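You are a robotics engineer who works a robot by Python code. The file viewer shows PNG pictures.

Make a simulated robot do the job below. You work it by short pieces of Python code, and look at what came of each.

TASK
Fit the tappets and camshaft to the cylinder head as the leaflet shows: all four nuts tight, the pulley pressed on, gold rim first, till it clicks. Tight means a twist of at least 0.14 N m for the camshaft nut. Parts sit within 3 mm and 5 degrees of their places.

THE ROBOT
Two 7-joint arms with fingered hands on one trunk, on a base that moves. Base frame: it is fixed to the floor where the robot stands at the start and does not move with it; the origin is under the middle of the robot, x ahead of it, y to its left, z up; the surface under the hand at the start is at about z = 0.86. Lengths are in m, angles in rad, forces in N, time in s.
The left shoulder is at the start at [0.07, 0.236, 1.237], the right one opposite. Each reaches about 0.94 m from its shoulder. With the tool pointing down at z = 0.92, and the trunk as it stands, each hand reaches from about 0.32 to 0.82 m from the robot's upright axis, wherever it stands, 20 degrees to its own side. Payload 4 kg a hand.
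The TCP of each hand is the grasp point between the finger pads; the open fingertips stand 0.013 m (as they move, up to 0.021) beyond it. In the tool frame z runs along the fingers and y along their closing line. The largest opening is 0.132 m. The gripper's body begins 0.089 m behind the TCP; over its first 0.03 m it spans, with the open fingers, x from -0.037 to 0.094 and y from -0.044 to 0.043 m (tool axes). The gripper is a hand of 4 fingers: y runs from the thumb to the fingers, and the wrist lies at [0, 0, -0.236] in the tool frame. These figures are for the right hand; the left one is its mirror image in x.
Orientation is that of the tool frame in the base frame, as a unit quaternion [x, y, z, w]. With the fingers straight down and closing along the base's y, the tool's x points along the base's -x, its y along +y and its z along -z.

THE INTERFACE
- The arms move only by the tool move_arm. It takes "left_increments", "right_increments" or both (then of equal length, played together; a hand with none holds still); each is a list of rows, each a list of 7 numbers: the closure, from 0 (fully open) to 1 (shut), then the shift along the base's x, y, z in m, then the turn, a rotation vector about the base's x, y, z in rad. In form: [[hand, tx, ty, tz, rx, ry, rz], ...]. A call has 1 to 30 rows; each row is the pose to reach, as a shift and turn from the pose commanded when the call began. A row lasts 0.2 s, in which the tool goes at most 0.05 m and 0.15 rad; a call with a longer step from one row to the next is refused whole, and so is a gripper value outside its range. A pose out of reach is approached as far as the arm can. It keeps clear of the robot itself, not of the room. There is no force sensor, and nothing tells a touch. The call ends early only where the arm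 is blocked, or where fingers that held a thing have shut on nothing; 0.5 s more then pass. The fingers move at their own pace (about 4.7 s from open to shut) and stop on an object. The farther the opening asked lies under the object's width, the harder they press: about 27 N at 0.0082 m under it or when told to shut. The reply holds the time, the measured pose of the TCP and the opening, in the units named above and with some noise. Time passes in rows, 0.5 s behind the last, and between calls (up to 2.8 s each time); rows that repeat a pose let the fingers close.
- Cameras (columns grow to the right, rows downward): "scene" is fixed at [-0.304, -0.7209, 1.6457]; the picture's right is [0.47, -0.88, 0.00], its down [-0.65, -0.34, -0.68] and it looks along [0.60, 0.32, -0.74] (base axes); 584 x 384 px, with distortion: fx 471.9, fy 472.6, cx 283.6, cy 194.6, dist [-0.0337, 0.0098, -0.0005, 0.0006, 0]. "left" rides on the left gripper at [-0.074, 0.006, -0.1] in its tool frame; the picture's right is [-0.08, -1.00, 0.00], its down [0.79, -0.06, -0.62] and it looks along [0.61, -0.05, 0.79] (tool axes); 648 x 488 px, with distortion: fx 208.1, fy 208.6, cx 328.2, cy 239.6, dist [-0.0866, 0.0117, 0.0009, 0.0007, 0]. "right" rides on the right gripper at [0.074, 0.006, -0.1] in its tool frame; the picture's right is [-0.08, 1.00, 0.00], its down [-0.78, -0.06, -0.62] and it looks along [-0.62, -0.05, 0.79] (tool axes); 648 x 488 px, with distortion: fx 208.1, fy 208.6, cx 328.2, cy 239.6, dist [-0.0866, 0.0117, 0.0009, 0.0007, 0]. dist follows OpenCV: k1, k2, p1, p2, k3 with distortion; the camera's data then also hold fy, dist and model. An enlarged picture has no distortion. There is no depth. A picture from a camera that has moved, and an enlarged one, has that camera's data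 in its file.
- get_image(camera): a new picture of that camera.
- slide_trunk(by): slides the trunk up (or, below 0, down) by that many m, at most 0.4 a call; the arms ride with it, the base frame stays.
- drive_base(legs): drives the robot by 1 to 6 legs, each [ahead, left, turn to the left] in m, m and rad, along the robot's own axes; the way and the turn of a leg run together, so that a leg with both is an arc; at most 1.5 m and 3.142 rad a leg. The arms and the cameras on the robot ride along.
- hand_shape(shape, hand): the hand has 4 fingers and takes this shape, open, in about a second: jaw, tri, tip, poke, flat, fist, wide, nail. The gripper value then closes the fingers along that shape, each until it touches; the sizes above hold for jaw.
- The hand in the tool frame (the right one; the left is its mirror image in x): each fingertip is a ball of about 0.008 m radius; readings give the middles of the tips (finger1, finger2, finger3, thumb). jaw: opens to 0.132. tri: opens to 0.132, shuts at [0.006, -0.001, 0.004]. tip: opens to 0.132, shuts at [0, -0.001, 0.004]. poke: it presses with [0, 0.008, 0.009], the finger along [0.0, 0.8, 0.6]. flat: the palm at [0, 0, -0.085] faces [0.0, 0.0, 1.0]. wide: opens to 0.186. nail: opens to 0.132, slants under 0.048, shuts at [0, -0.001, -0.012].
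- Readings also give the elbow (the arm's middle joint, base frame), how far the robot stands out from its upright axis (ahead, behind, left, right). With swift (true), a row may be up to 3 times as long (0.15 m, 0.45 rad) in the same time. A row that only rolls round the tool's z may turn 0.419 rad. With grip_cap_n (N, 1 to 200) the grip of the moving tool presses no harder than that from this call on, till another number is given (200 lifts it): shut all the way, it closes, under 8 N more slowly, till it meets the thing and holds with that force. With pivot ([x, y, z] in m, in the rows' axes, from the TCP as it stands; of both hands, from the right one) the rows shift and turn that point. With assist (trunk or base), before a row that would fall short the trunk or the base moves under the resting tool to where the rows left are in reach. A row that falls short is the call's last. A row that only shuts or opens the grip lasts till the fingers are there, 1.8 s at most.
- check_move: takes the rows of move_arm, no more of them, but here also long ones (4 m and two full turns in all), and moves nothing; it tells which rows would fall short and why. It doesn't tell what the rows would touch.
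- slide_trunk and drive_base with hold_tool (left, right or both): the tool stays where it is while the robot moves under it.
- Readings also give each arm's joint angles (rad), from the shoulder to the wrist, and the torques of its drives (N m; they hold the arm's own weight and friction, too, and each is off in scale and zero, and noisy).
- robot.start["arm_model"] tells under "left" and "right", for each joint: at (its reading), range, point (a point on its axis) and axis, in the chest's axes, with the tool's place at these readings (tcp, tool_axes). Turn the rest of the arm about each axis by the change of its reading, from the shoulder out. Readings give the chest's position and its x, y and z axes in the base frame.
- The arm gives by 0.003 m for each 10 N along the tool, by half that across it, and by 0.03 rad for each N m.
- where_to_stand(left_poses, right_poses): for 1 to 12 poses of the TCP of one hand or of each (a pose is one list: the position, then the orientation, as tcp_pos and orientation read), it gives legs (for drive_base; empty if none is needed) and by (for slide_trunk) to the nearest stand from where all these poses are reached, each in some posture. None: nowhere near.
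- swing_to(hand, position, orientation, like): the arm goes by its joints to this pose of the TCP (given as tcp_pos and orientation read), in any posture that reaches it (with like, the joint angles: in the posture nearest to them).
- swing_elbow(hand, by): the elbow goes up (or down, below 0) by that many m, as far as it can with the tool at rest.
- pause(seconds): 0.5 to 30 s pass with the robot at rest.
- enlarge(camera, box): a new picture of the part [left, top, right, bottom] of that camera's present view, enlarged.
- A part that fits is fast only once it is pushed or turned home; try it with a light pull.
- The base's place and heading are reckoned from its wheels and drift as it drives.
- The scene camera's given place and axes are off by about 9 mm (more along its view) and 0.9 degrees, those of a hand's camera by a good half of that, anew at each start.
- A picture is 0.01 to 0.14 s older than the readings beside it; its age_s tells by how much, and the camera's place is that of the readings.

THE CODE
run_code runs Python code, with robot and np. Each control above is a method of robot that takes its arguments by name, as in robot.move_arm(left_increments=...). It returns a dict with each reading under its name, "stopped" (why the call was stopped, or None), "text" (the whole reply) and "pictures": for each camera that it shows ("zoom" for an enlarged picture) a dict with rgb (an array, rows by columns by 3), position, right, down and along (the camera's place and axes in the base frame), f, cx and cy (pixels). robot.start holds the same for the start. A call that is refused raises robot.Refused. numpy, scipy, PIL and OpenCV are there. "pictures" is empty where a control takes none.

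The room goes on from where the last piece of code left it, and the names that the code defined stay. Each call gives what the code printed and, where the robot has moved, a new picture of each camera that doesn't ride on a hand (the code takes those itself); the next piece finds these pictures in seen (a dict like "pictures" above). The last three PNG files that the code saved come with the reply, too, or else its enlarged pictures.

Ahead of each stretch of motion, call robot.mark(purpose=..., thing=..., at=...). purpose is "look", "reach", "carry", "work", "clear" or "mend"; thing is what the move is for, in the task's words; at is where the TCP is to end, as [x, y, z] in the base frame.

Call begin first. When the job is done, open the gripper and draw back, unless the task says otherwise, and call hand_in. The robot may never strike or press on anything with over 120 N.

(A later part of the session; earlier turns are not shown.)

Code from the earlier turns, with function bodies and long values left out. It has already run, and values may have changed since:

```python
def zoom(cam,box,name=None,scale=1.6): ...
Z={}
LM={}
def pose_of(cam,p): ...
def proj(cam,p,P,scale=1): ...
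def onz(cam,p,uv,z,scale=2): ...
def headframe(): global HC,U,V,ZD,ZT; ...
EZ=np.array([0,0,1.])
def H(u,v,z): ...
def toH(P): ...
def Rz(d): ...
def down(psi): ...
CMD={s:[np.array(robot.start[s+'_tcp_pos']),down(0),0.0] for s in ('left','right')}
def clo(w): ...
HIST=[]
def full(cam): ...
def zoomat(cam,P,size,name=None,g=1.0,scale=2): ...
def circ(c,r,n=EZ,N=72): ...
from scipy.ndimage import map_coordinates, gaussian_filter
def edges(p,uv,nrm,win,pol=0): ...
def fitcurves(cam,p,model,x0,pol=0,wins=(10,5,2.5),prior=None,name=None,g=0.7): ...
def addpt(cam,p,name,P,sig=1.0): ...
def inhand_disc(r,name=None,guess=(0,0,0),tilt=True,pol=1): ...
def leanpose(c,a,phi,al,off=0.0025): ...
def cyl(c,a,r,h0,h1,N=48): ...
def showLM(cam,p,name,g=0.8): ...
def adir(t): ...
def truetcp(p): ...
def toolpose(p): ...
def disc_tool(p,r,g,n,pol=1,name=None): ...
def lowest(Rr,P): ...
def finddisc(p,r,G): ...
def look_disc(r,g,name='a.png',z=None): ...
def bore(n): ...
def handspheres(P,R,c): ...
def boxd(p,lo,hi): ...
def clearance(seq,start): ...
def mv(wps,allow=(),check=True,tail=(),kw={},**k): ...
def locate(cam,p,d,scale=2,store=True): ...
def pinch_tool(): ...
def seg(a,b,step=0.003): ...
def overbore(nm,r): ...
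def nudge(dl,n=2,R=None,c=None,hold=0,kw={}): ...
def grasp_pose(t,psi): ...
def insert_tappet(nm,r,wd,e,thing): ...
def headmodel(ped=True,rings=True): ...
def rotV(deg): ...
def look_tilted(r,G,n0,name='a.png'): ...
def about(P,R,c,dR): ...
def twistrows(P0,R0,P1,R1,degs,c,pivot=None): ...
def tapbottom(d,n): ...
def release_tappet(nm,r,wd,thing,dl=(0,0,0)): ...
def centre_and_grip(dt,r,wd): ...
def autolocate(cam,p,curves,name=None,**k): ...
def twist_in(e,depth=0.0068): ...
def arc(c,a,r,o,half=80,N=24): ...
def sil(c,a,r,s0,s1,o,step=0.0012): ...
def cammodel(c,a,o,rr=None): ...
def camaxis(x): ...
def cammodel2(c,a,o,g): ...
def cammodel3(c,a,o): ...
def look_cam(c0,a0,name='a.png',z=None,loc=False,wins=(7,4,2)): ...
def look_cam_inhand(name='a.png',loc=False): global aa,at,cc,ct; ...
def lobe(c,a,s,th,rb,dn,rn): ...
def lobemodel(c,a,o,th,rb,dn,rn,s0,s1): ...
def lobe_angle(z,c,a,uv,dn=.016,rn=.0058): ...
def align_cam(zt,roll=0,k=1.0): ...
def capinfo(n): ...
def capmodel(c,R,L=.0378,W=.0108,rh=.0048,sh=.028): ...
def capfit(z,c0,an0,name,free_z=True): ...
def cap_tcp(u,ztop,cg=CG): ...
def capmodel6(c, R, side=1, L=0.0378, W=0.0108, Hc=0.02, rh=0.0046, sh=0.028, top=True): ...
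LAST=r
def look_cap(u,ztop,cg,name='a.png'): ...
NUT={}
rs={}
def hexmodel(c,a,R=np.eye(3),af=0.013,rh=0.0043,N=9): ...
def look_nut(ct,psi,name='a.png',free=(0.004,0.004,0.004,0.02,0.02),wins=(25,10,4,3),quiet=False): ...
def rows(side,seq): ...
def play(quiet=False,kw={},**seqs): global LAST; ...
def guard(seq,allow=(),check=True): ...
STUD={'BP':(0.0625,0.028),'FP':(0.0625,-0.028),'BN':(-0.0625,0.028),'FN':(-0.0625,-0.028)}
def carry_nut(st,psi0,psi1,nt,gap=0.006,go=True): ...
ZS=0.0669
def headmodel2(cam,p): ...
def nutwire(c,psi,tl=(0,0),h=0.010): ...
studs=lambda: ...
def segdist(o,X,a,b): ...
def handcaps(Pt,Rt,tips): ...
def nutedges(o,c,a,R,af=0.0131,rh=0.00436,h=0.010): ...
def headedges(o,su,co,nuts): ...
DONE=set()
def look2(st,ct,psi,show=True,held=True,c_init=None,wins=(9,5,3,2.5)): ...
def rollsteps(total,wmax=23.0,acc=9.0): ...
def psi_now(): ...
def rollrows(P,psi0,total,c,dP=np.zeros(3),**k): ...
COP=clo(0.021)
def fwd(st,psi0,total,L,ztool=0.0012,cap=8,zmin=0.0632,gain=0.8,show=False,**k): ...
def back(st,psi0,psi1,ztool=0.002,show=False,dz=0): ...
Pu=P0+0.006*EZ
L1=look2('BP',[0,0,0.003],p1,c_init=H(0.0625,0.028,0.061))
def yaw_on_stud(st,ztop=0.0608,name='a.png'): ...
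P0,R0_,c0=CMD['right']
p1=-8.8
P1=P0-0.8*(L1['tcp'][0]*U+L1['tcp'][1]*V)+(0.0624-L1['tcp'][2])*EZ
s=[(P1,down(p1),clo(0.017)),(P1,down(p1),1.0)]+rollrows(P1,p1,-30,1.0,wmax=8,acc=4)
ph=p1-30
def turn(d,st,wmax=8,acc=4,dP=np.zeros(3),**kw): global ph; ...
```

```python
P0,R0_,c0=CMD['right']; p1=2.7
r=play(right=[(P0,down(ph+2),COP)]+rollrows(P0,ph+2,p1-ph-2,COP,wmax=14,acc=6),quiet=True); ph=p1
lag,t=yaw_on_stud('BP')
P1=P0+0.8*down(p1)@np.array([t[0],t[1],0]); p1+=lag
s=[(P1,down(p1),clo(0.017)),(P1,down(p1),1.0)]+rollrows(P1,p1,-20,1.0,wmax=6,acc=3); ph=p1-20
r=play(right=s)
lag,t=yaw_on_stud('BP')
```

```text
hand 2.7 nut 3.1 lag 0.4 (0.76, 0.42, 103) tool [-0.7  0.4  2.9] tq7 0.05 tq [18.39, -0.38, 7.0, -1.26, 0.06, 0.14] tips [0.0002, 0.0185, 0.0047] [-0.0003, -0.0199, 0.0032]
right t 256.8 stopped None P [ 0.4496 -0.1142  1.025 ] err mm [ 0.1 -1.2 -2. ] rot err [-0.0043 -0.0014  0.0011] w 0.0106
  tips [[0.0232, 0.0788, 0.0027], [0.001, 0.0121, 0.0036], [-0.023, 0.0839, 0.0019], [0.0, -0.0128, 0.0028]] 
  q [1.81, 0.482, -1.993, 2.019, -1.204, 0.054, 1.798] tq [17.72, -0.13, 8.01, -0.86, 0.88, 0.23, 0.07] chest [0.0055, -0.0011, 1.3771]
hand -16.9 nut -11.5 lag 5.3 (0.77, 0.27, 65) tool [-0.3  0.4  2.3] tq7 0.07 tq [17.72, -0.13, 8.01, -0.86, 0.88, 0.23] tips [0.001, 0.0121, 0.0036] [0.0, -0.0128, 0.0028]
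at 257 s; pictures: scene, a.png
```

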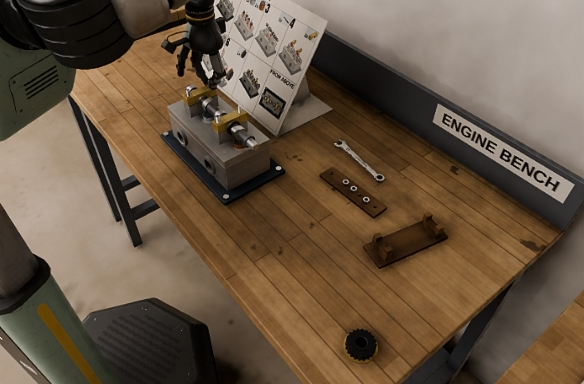

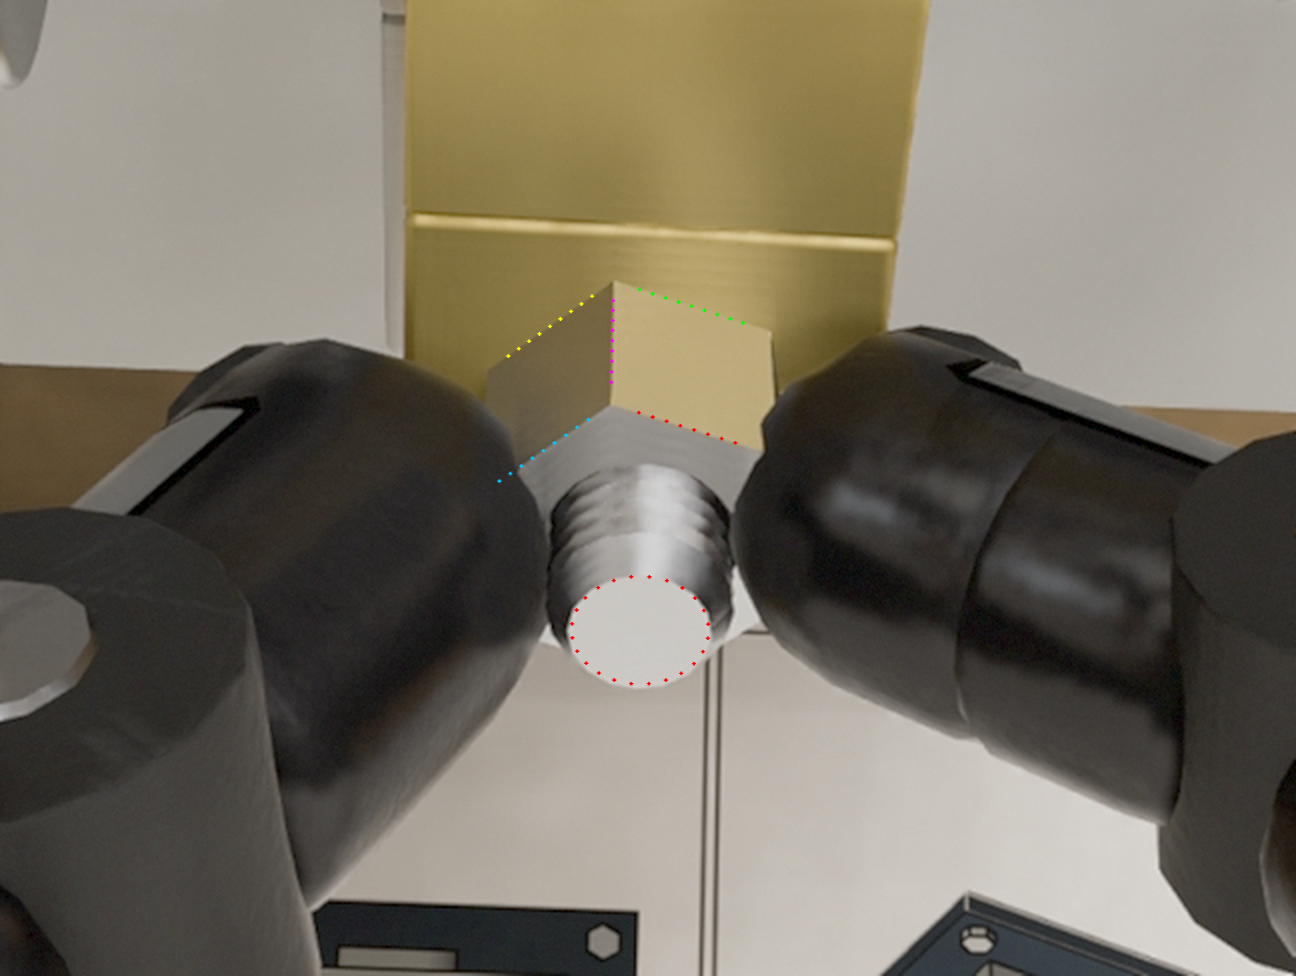

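```python
lag,t=turn(16,'BP',wmax=6,acc=3)
print([ (h[1]['right_joint torques'][6]) for h in HIST[-45:]])
q=np.array([h[1]['left_joint torques'][6] for h in HIST]); print('left tq7 mean/std',q.mean(),q.std())
```

```text
t 258.0 q7 2.077 w 0.0106
hand -32.9 nut -21.8 lag 11.0 (0.79, 0.48, 67) tool [-0.7  0.5  2.4] tq7 0.14 tq [17.45, -0.7, 7.86, -0.77, 0.88, 0.05] tips [-0.0009, 0.0126, 0.0047] [0.0, -0.0128, 0.0028]
[0.02, 0.06, 0.05, -0.02, -0.02, 0.02, 0.07, 0.05, 0.01, -0.01, 0.04, -0.02, 0.05, 0.04, 0.04, 0.02, 0.02, 0.03, 0.0, -0.01, -0.01, 0.04, 0.06, 0.01, 0.03, 0.0, 0.0, 0.0, -0.03, 0.04, 0.05, 0.01, 0.04, 0.02, 0.03, 0.04, 0.03, 0.07, 0.1, -0.02, 0.01, 0.24, 0.05, 0.07, 0.14]
left tq7 mean/std 0.13927083333333334 0.03846656534323744
at 258 s; pictures: scene, a.png
```

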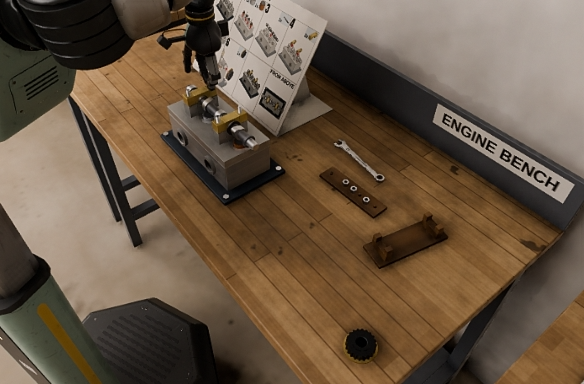

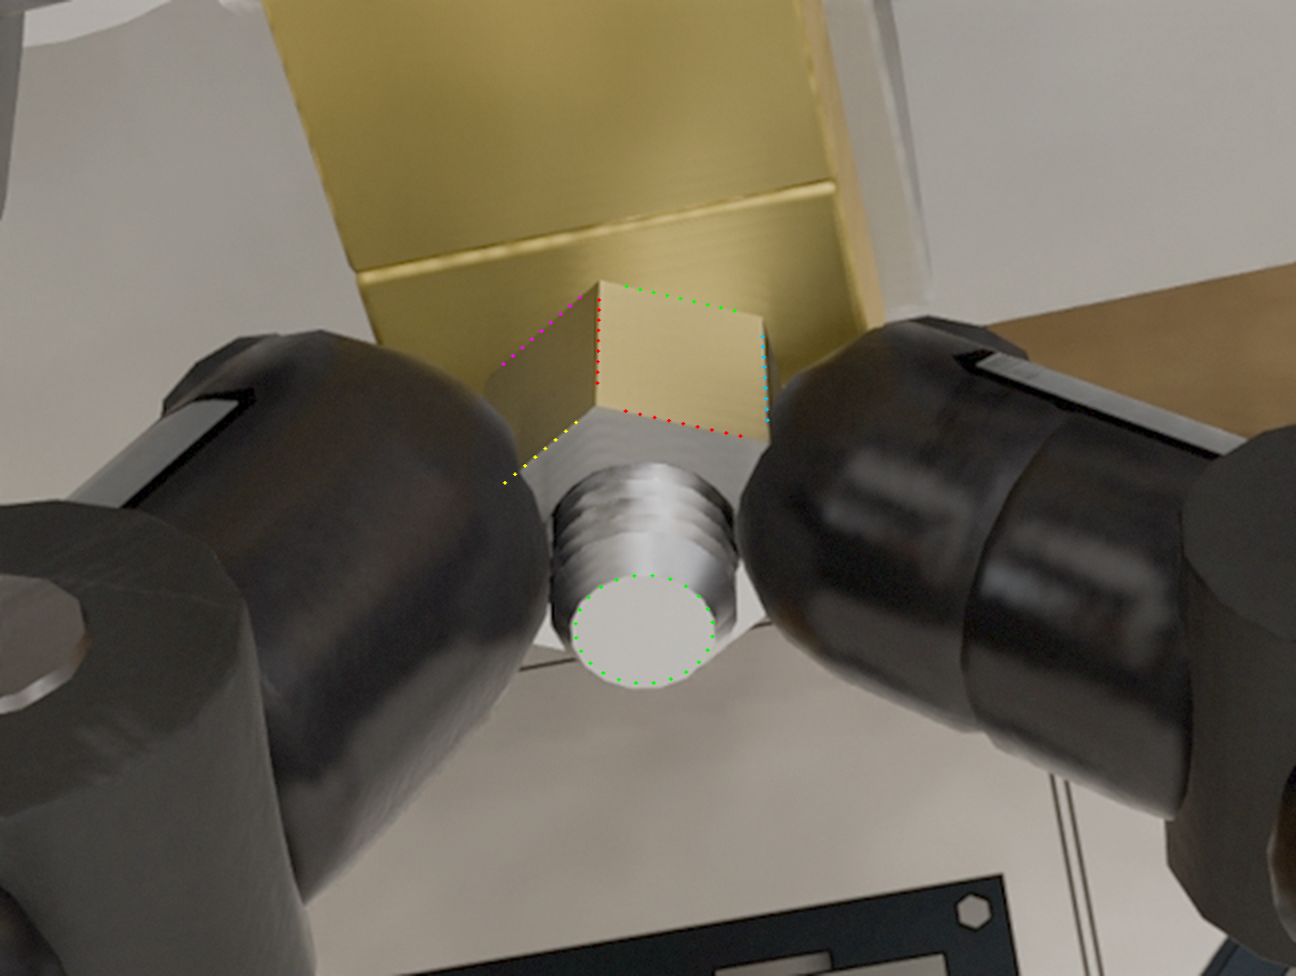

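```python
lag,t=turn(15,'BP',wmax=4,acc=2,grip_cap_n=15)
```

```text
t 259.2 q7 2.323 w 0.0111
hand -47.9 nut -27.3 lag 20.5 (0.79, 0.5, 78) tool [-1.4  0.3  2.6] tq7 0.13 tq [18.55, -0.23, 7.92, -2.14, 0.5, -0.7] tips [-0.0003, 0.0126, 0.0039] [0.0, -0.0128, 0.0028]
at 259 s; pictures: scene, a.png
```

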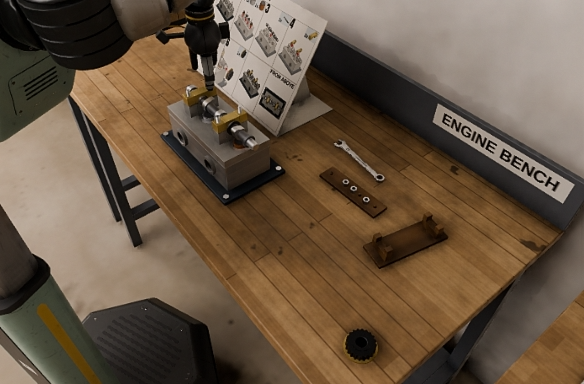

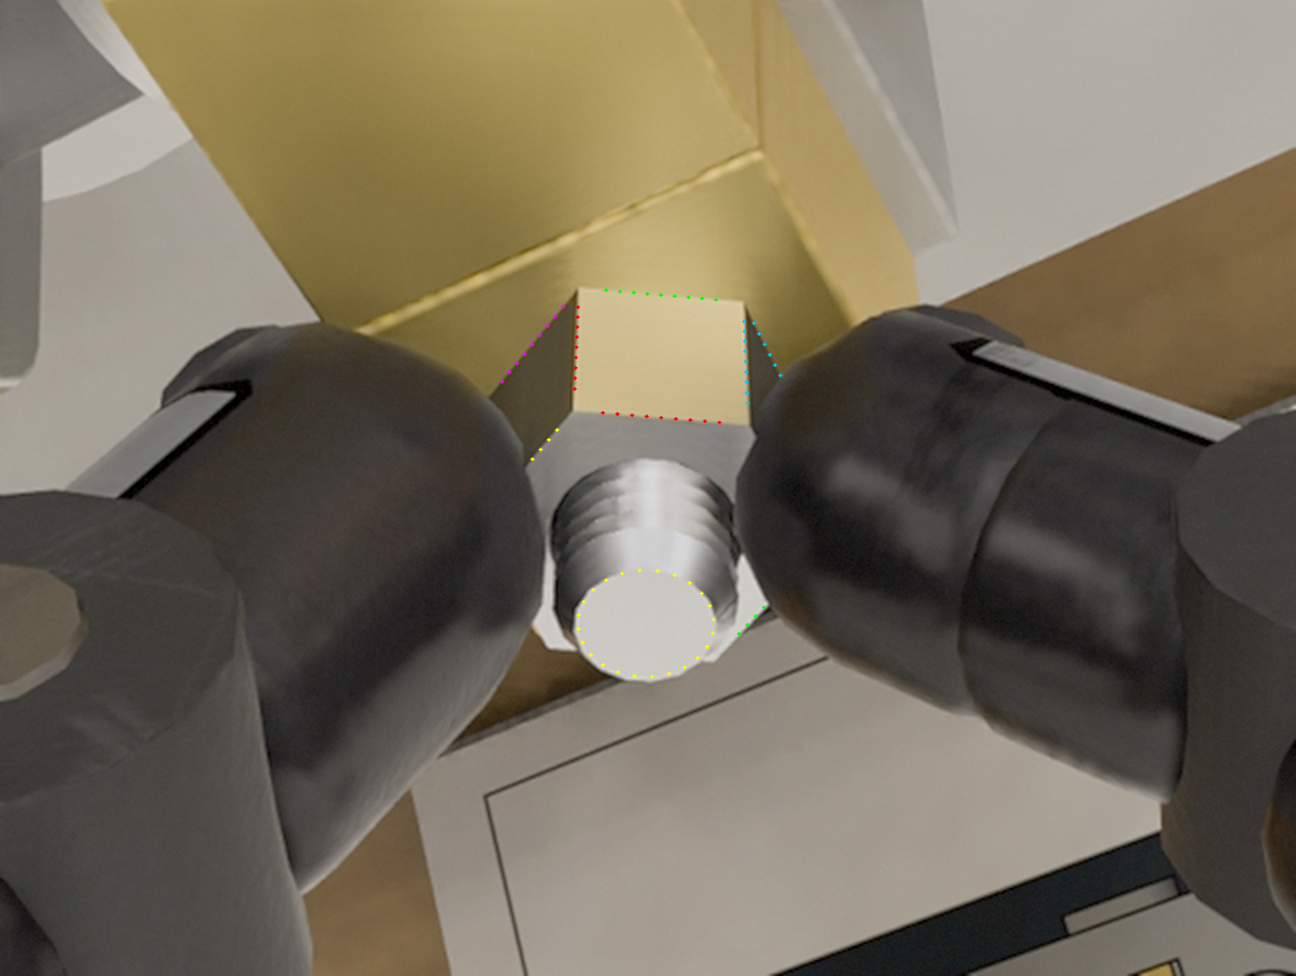

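```python
P0,R0_,c0=CMD['right']; p1=-26.0; c17=clo(0.0175)
s=[(P0,down(ph),c17)]+rollrows(P0,ph,p1-ph,c17,wmax=8,acc=6,dP=-0.0003*EZ); P1=s[-1][0]
s+=[(P1,down(p1),1.0)]*3+rollrows(P1,p1,-14,1.0,wmax=4,acc=2); ph=p1-14
r=play(right=s,kw=dict(grip_cap_n=20))
lag,t=yaw_on_stud('BP')
```

```text
right t 263.9 stopped None P [ 0.4485 -0.1123  1.0236] err mm [-1.   0.7 -3.1] rot err [-0.0014 -0.0038  0.0002] w 0.0098
  tips [[0.0228, 0.0791, 0.0032], [-0.0004, 0.0105, 0.0045], [-0.0224, 0.089, -0.0003], [-0.0001, -0.0132, 0.002]] 
  q [1.798, 0.49, -1.97, 2.023, -1.222, 0.049, 2.199] tq [16.67, -0.09, 6.5, -1.0, 0.21, 0.22, 0.13] chest [0.0053, 0.0011, 1.3754]
hand -40.0 nut -28.5 lag 11.5 (0.72, 0.27, 61) tool [-0.5 -0.3  3.2] tq7 0.13 tq [16.67, -0.09, 6.5, -1.0, 0.21, 0.22] tips [-0.0004, 0.0105, 0.0045] [-0.0001, -0.0132, 0.002]
at 264 s; pictures: scene, a.png
```

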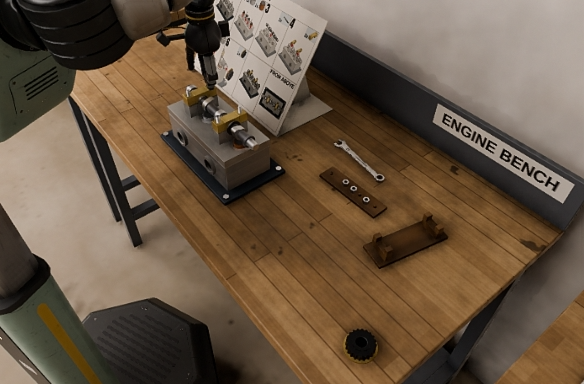

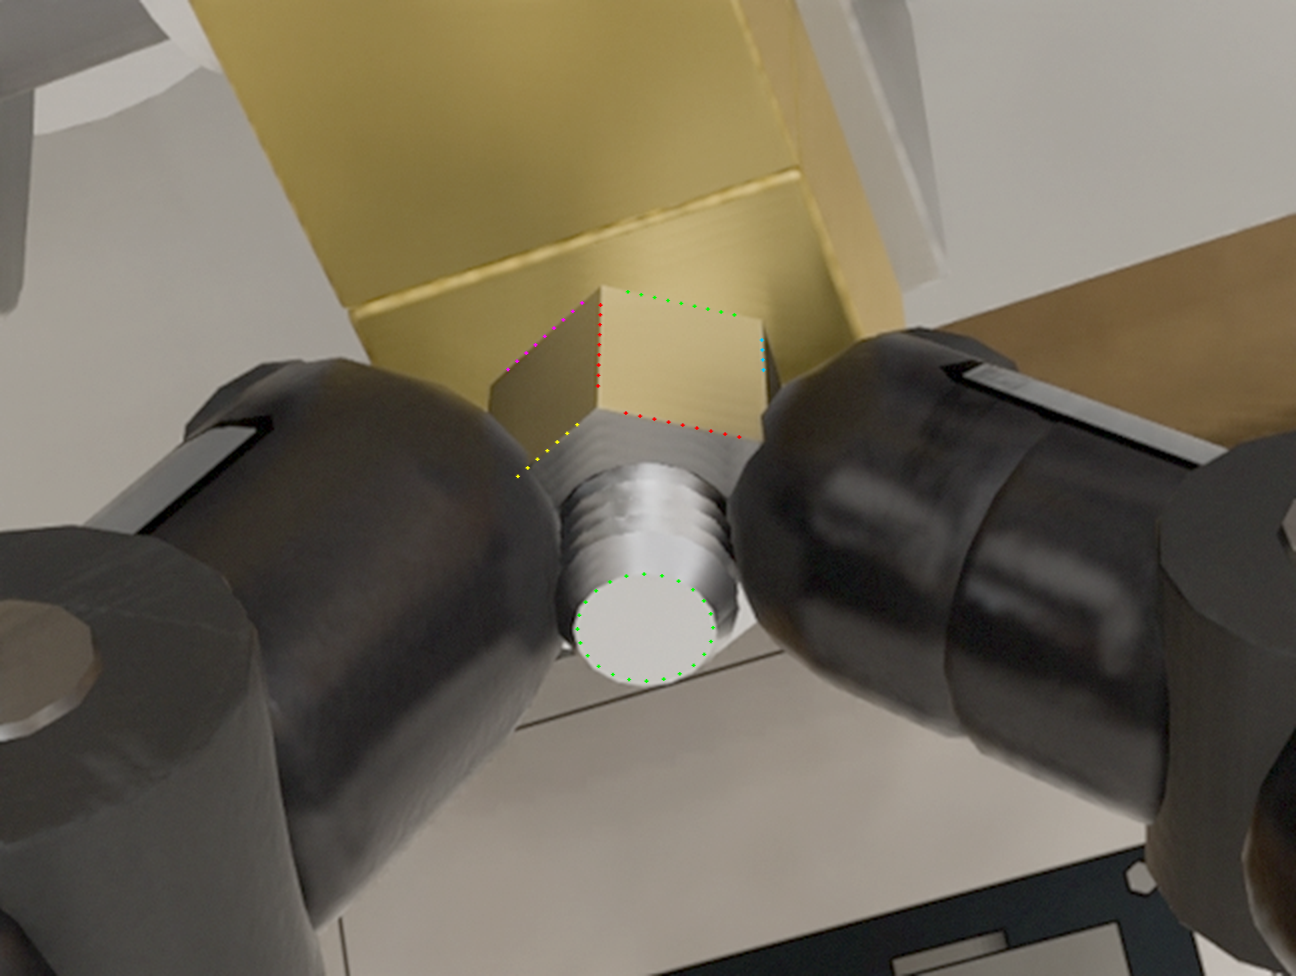

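```python
lag,t=turn(6,'BP',wmax=3,acc=3)
tq=[LAST['right_joint torques']]; qq=[LAST['right_joint angles'][6]]
for i in range(3):
    r=robot.pause(seconds=0.5); LAST=r; tq.append(r['right_joint torques']); qq.append(r['right_joint angles'][6])
print(np.array(tq),qq,r['clock'])
lag,t=yaw_on_stud('BP')
full('scene'); Z['s']=zoomat('scene',H(0.0625,0.028,0.06),0.03,'s.png',g=0.6)
full('left'); Z['l']=zoomat('left',H(0.0625,0.028,0.06),0.03,'l.png',g=0.6)
```

```text
t 264.6 q7 2.29 w 0.0098
hand -46.0 nut -32.0 lag 14.0 (0.77, 0.47, 70) tool [-0.3 -0.5  3.3] tq7 0.15 tq [17.2, 0.04, 6.95, -1.4, 0.23, -0.05] tips [-0.0004, 0.0105, 0.0045] [-0.0001, -0.0132, 0.002]
[[17.2   0.04  6.95 -1.4   0.23 -0.05  0.15]
 [17.41  0.08  6.52 -1.36  0.31 -0.21  0.12]
 [17.94 -0.27  6.69 -1.26  0.34 -0.22  0.15]
 [17.76 -0.04  6.86 -1.29  0.34 -0.26  0.17]] [2.29, 2.297, 2.295, 2.295] 266.1
hand -46.0 nut -33.1 lag 12.9 (0.77, 0.44, 74) tool [-0.2 -0.5  3.3] tq7 0.17 tq [17.76, -0.04, 6.86, -1.29, 0.34, -0.26] tips [-0.0004, 0.0105, 0.0045] [-0.0001, -0.0132, 0.002]
at 266 s; pictures: scene, a.png, s.png, l.png
```

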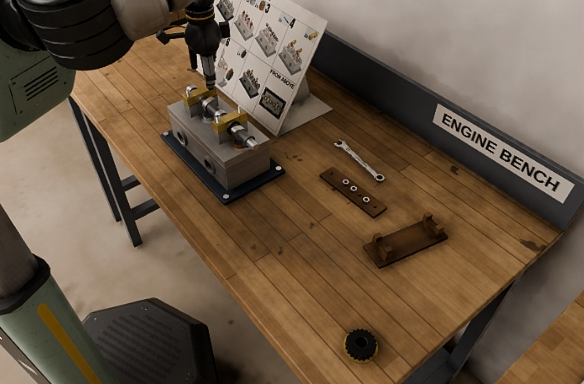

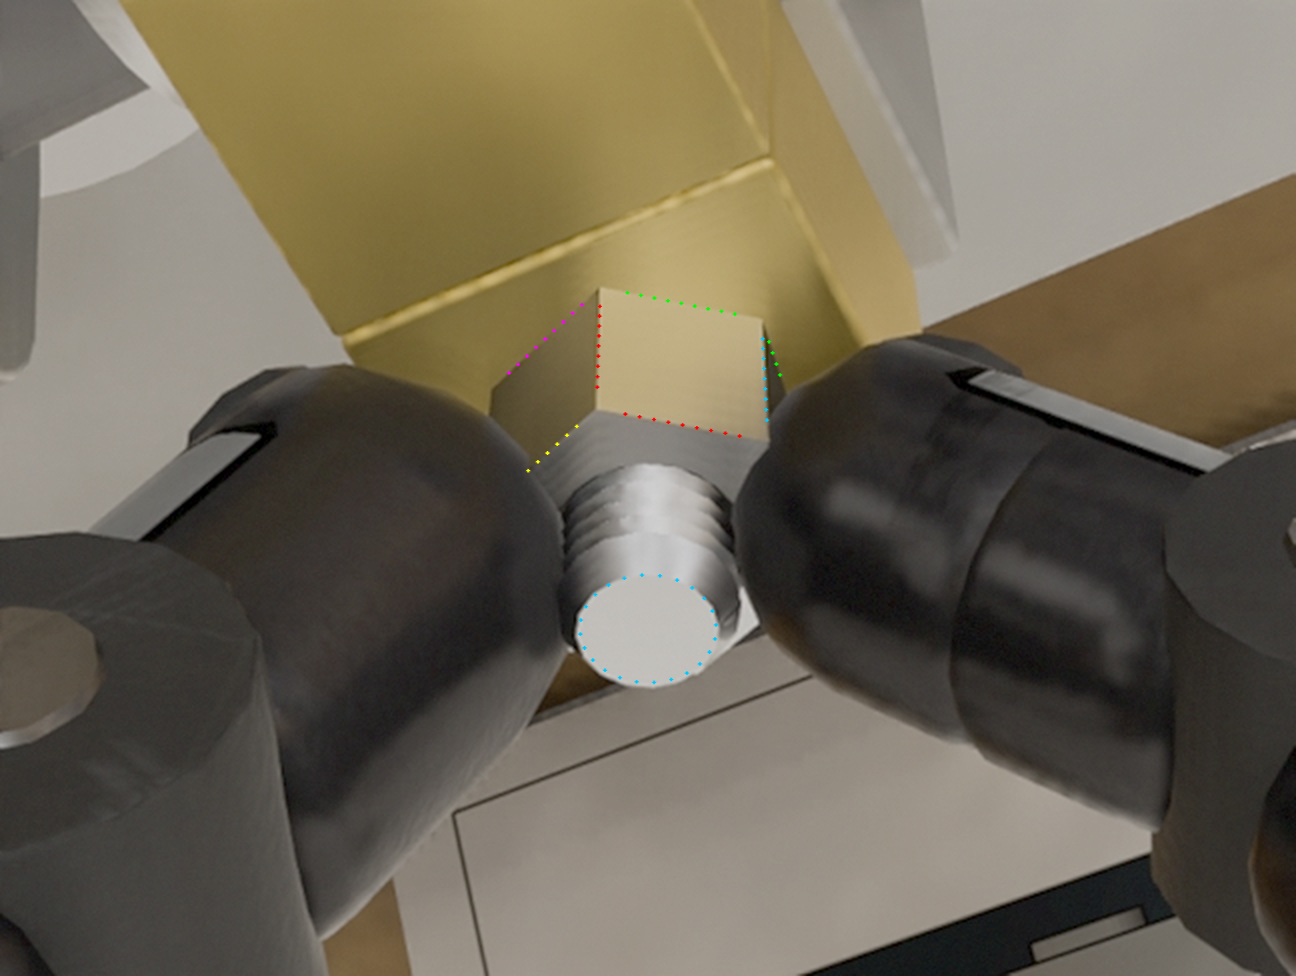

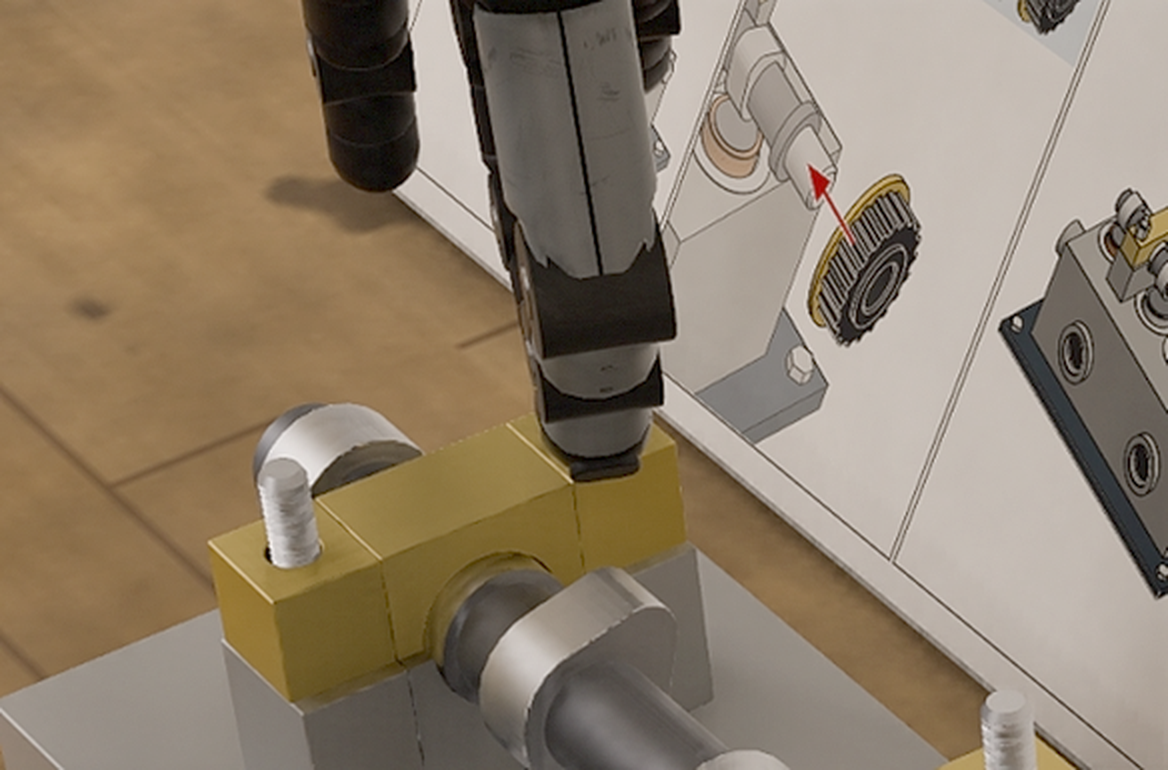

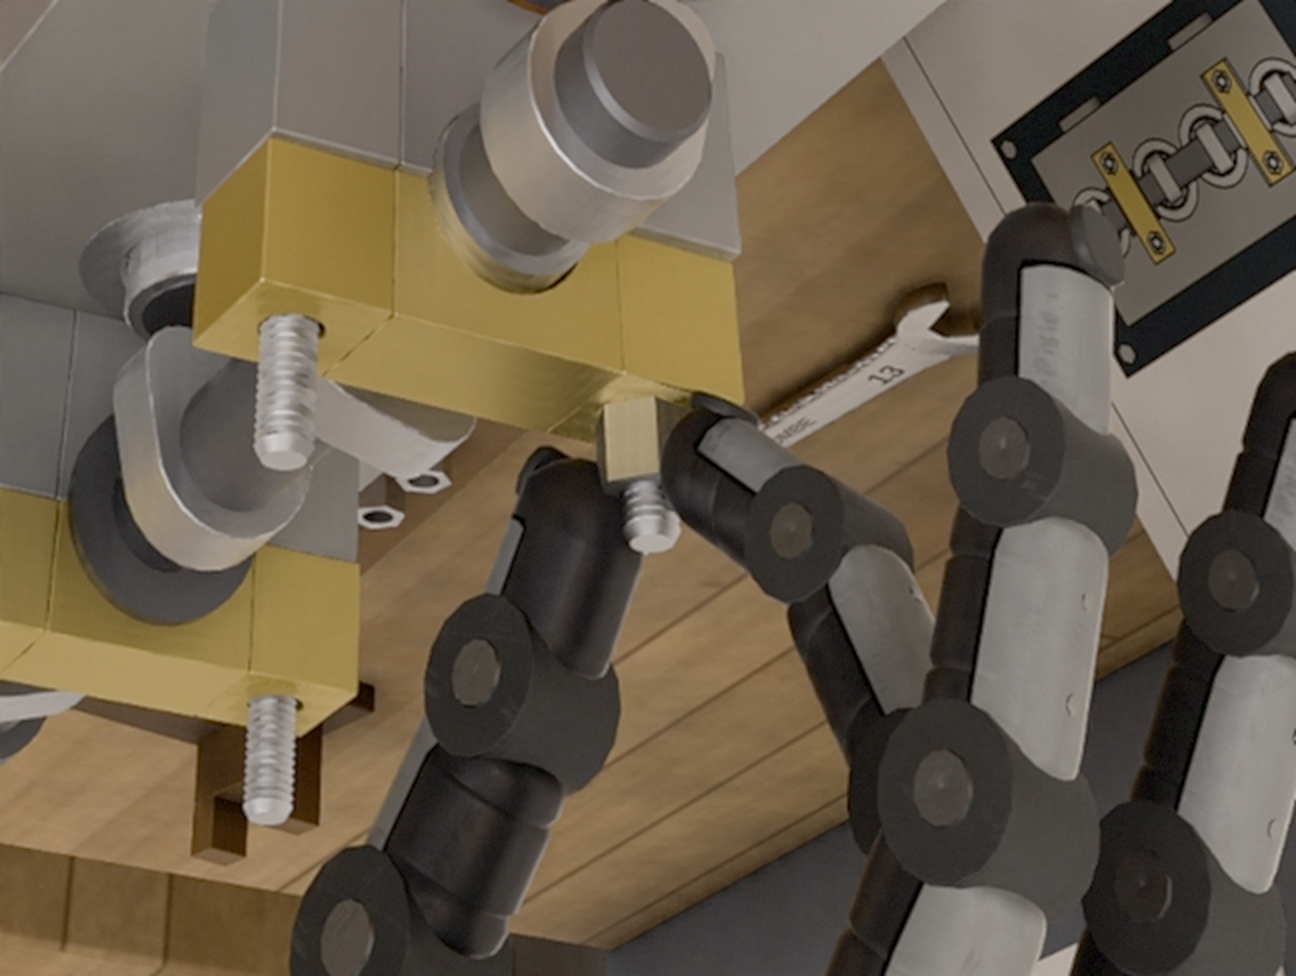

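```python
lag,t=turn(10,'BP',wmax=3,acc=2,dP=-0.0005*EZ)
full('left'); Z['l']=zoomat('left',H(0.0625,0.028,0.06),0.03,'l.png',g=0.6)
full('scene'); Z['s']=zoomat('scene',H(0.0625,0.028,0.06),0.03,'s.png',g=0.6)
```

```text
t 267.2 q7 2.464 w 0.0102
hand -56.0 nut -34.2 lag 21.8 (0.76, 0.47, 62) tool [-2.3 -0.1  3.6] tq7 0.15 tq [16.55, 0.83, 4.78, -2.25, -0.64, -1.02] tips [-0.0004, 0.0105, 0.0045] [-0.0001, -0.0132, 0.002]
at 267 s; pictures: scene, a.png, l.png, s.png
```

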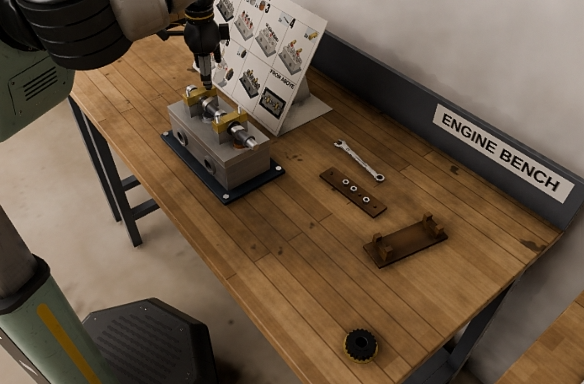

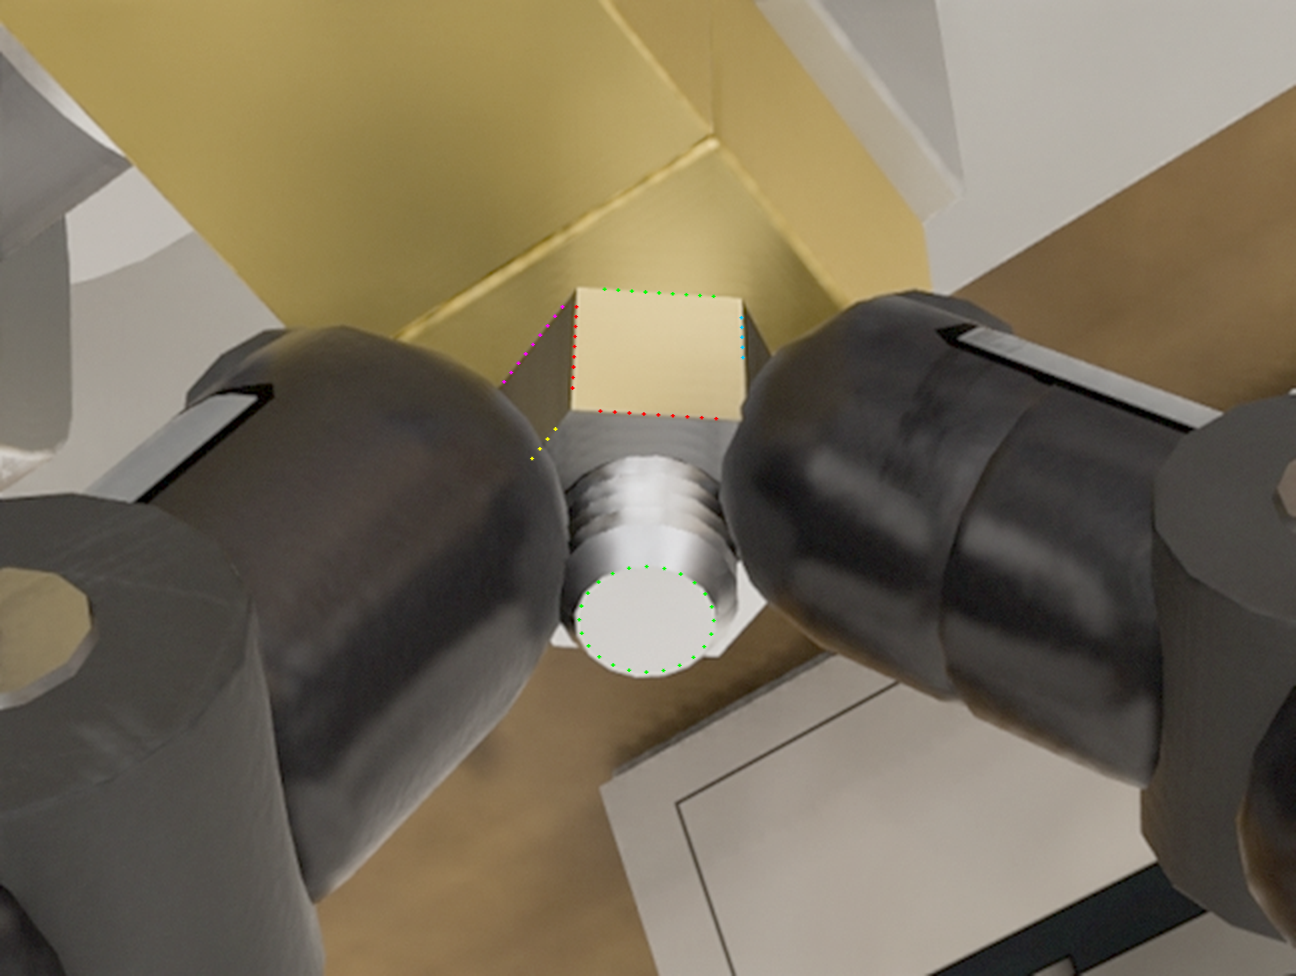

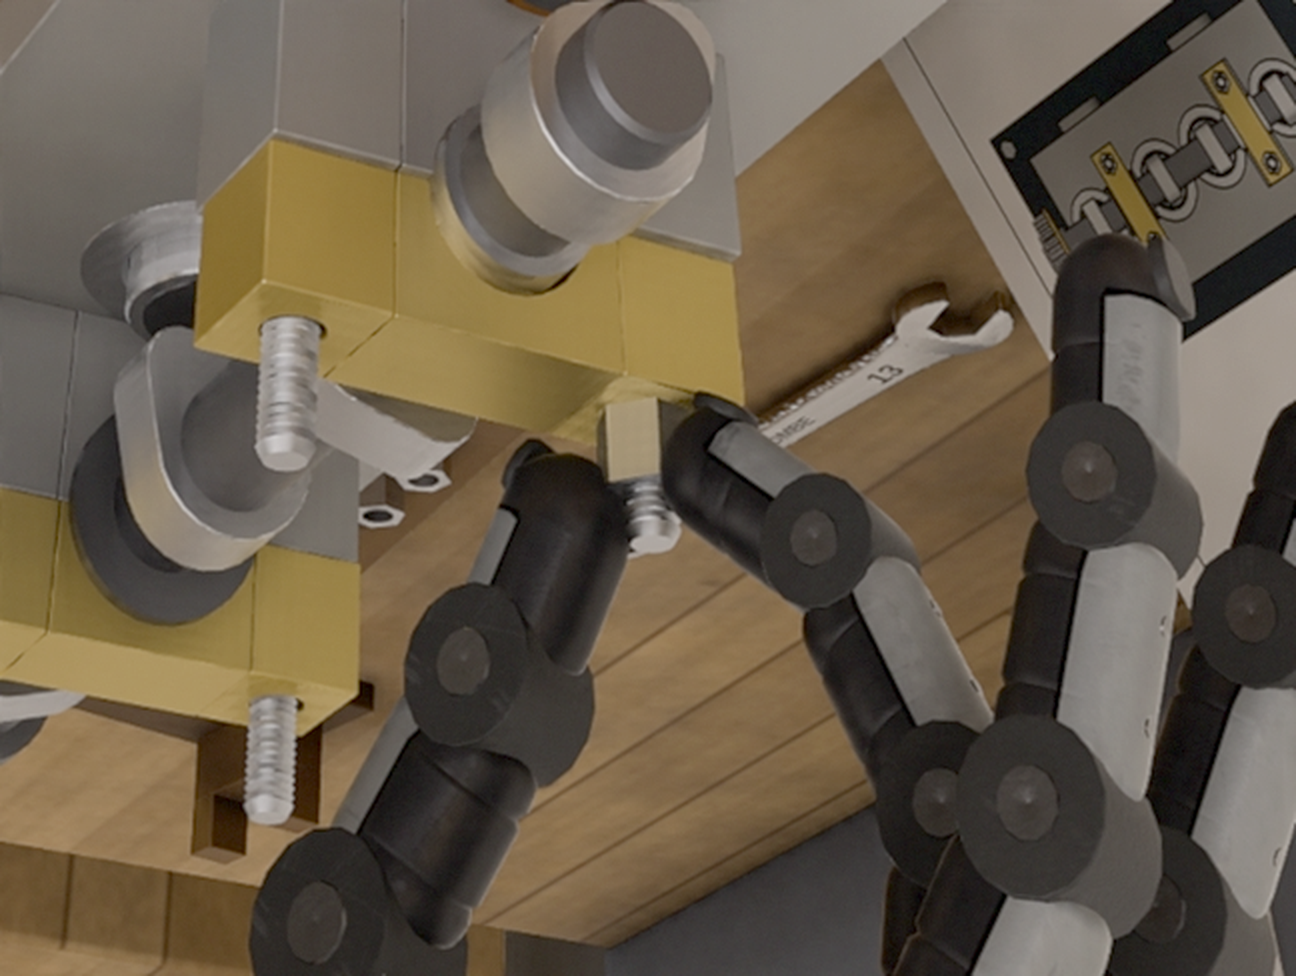

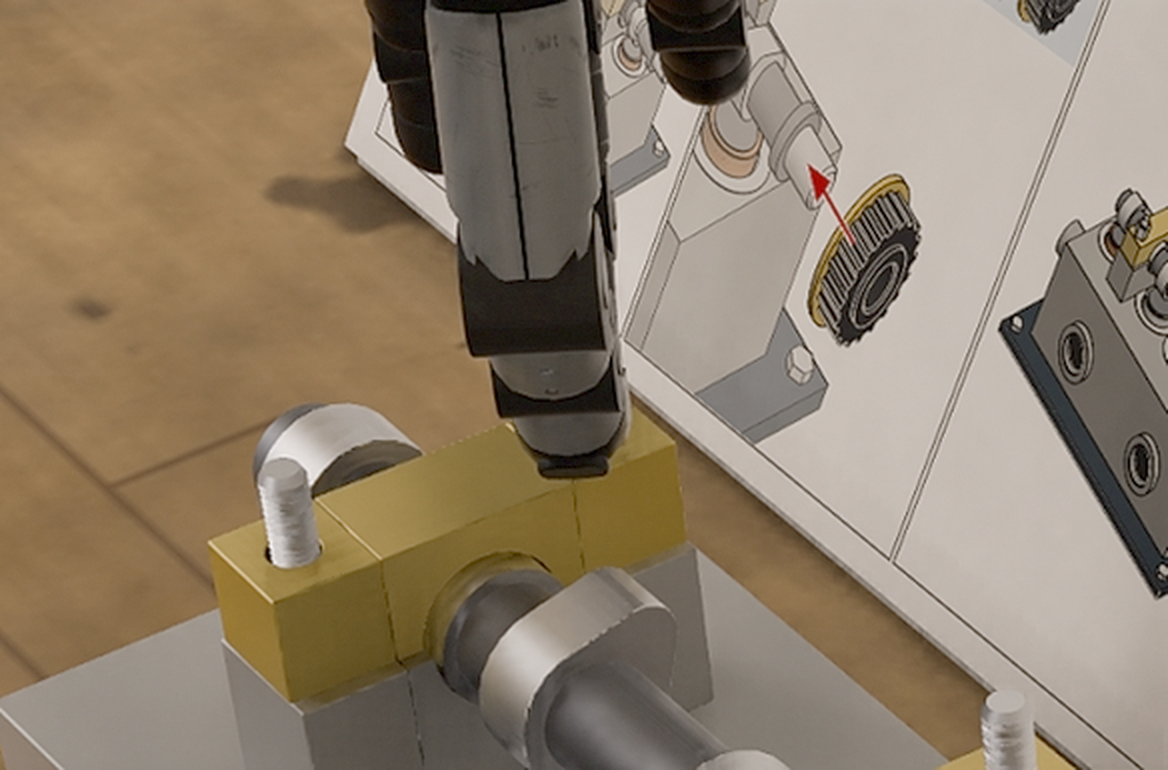

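```python
YAW={'BP':-34.2}; DONE.add('BP'); cn=clo(0.024)
def leave_and_reach(k,prev,name,psi_from):
    P0,R0_,c0=CMD['right']
    robot.mark(purpose='clear',thing=prev,at=(P0+[0,0,0.03]).tolist())
    play(right=[(P0,R0_,cn),(P0+0.004*EZ,R0_,cn),(P0+0.015*EZ,R0_,cn),(P0+0.03*EZ,R0_,cn)],quiet=True,kw=dict(grip_cap_n=8))
    nps=NUT[k][1]; Rn=down(nps); tgt=rs[k]-Rn@np.array([-0.0005,-0.001,0])+[0,0.002,0]; tgt[2]=0.8848+0.004
    robot.mark(purpose='reach',thing=name,at=(tgt-[0,0,0.004]).tolist()); f=lambda a:down(psi_from+(nps-psi_from)*a)
    r=mv([(P0+0.045*EZ-0.02*U+0.01*V,f(0.08),cn),(H(-0.18,0.115,0.085),f(0.6),cn),(tgt+[0,0,0.04],Rn,cn),(tgt,Rn,cn)],v0=0.35,rad=[0.02,0.08,0.03],tail=(cn,))
    return look_nut([-0.0005,-0.001,0.0075],nps,free=(0.004,0.004,0.002,0.005,0.005))
t,c,ps,_=leave_and_reach(2,'first nut','second nut',ph)
```

```text
rows 20 clear {'table': 0.014, 'head': 0.036, 'ped': 0.043, 'stud': 0.014, 'leaflet': 0.096}
right t 274.1 stopped None P [ 0.4414 -0.4696  0.8853] err mm [ 1.2  0.8 -3.5] rot err [0.0036 0.0063 0.0027] w 0.0239
  tips [[0.0233, 0.1025, -0.0125], [0.0003, 0.0213, 0.0053], [-0.0231, 0.102, -0.0125], [0.0002, -0.0227, 0.0047]] 
  q [1.555, 1.211, -2.131, 1.656, -0.998, -0.049, -0.497] tq [13.56, 0.26, 6.44, -0.06, -0.02, 0.14, 0.04] chest [0.0036, 0.0, 1.374]
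nut (1.0, 0.19, 90) tool [ 0.02 -0.86  6.51] H [-269.46  163.36  -81.61] psi 52.9 tilt about tool x,y [0. 0.] bloom 0.11
at 274 s; pictures: scene, a.png
```

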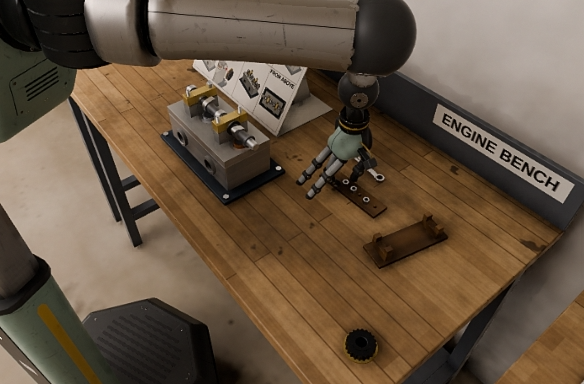

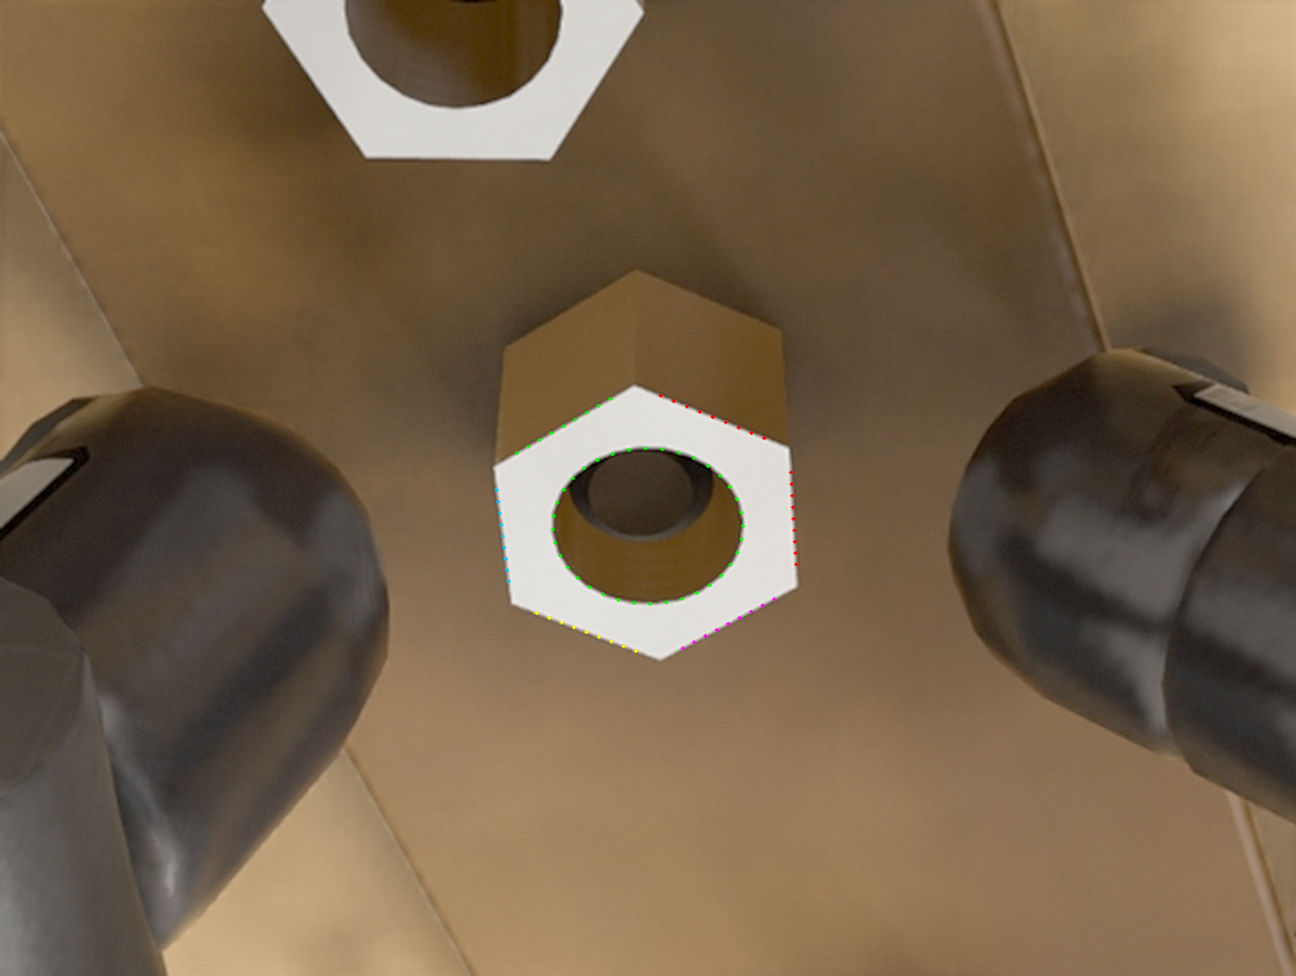

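```python
print(toH(LM['ring'])); SPV=[]
Z['sp1']=zoomat('right',LM['ring'],0.022,'s1.png',g=0.7); Z['sp2']=zoomat('right',LM['ring']+0.07*U,0.08,'s2.png',g=0.7); SPV.append((Z['sp1'],Z['sp2'],c-rs[2]))
def pick_nut(t,nps):
    P0,R0_,c0=CMD['right']; d=R0_@((t-[-0.0007,-0.0005,0.0031])*[0.7,0.7,1.0]); c18=clo(0.0185); assert np.linalg.norm(d)<0.008
    dl=d*[1,1,0]; dz=d*[0,0,1]
    s=[(P0+dl*0.6+dz*0.35,R0_,c18),(P0+dl+dz*0.75,R0_,c18),(P0+d,R0_,c18),(P0+d,R0_,1.0),(P0+d,R0_,1.0)]
    r=play(right=s,kw=dict(grip_cap_n=8),quiet=True); t,c,ps,_=look_nut([-0.0007,-0.0003,0.0035],nps,free=(0.004,0.004,0.001,0.1,0.1))
    if not(abs(t[0]+0.0007)<0.002 and t[2]<0.0048 and r['right_grip_width']>0.006): print('CHECK GRIP'); return t,False
    P0,R0_,c0=CMD['right']; r=play(right=[(P0+dz*EZ,R0_,c0) for dz in(0.002,0.006,0.011)],quiet=True)
    t,c,ps,_=look_nut(t,nps,free=(0.004,0.004,0.001,0.1,0.1)); print('w',r['right_grip_width'])
    return t,bool(t[2]<0.0052 and r['right_grip_width']>0.006)
t,ok=pick_nut(t,NUT[2][1]); print(ok)
```

```text
[-0.3037  0.2426 -0.0921]
nut (0.91, 0.24, 67) tool [-2.   -0.45  6.  ] H [-269.63  162.95  -82.84] psi 51.1 tilt about tool x,y [-1.4 -1.5] bloom 0.1
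CHECK GRIP
False
at 276 s; pictures: scene, s1.png, s2.png, a.png
```

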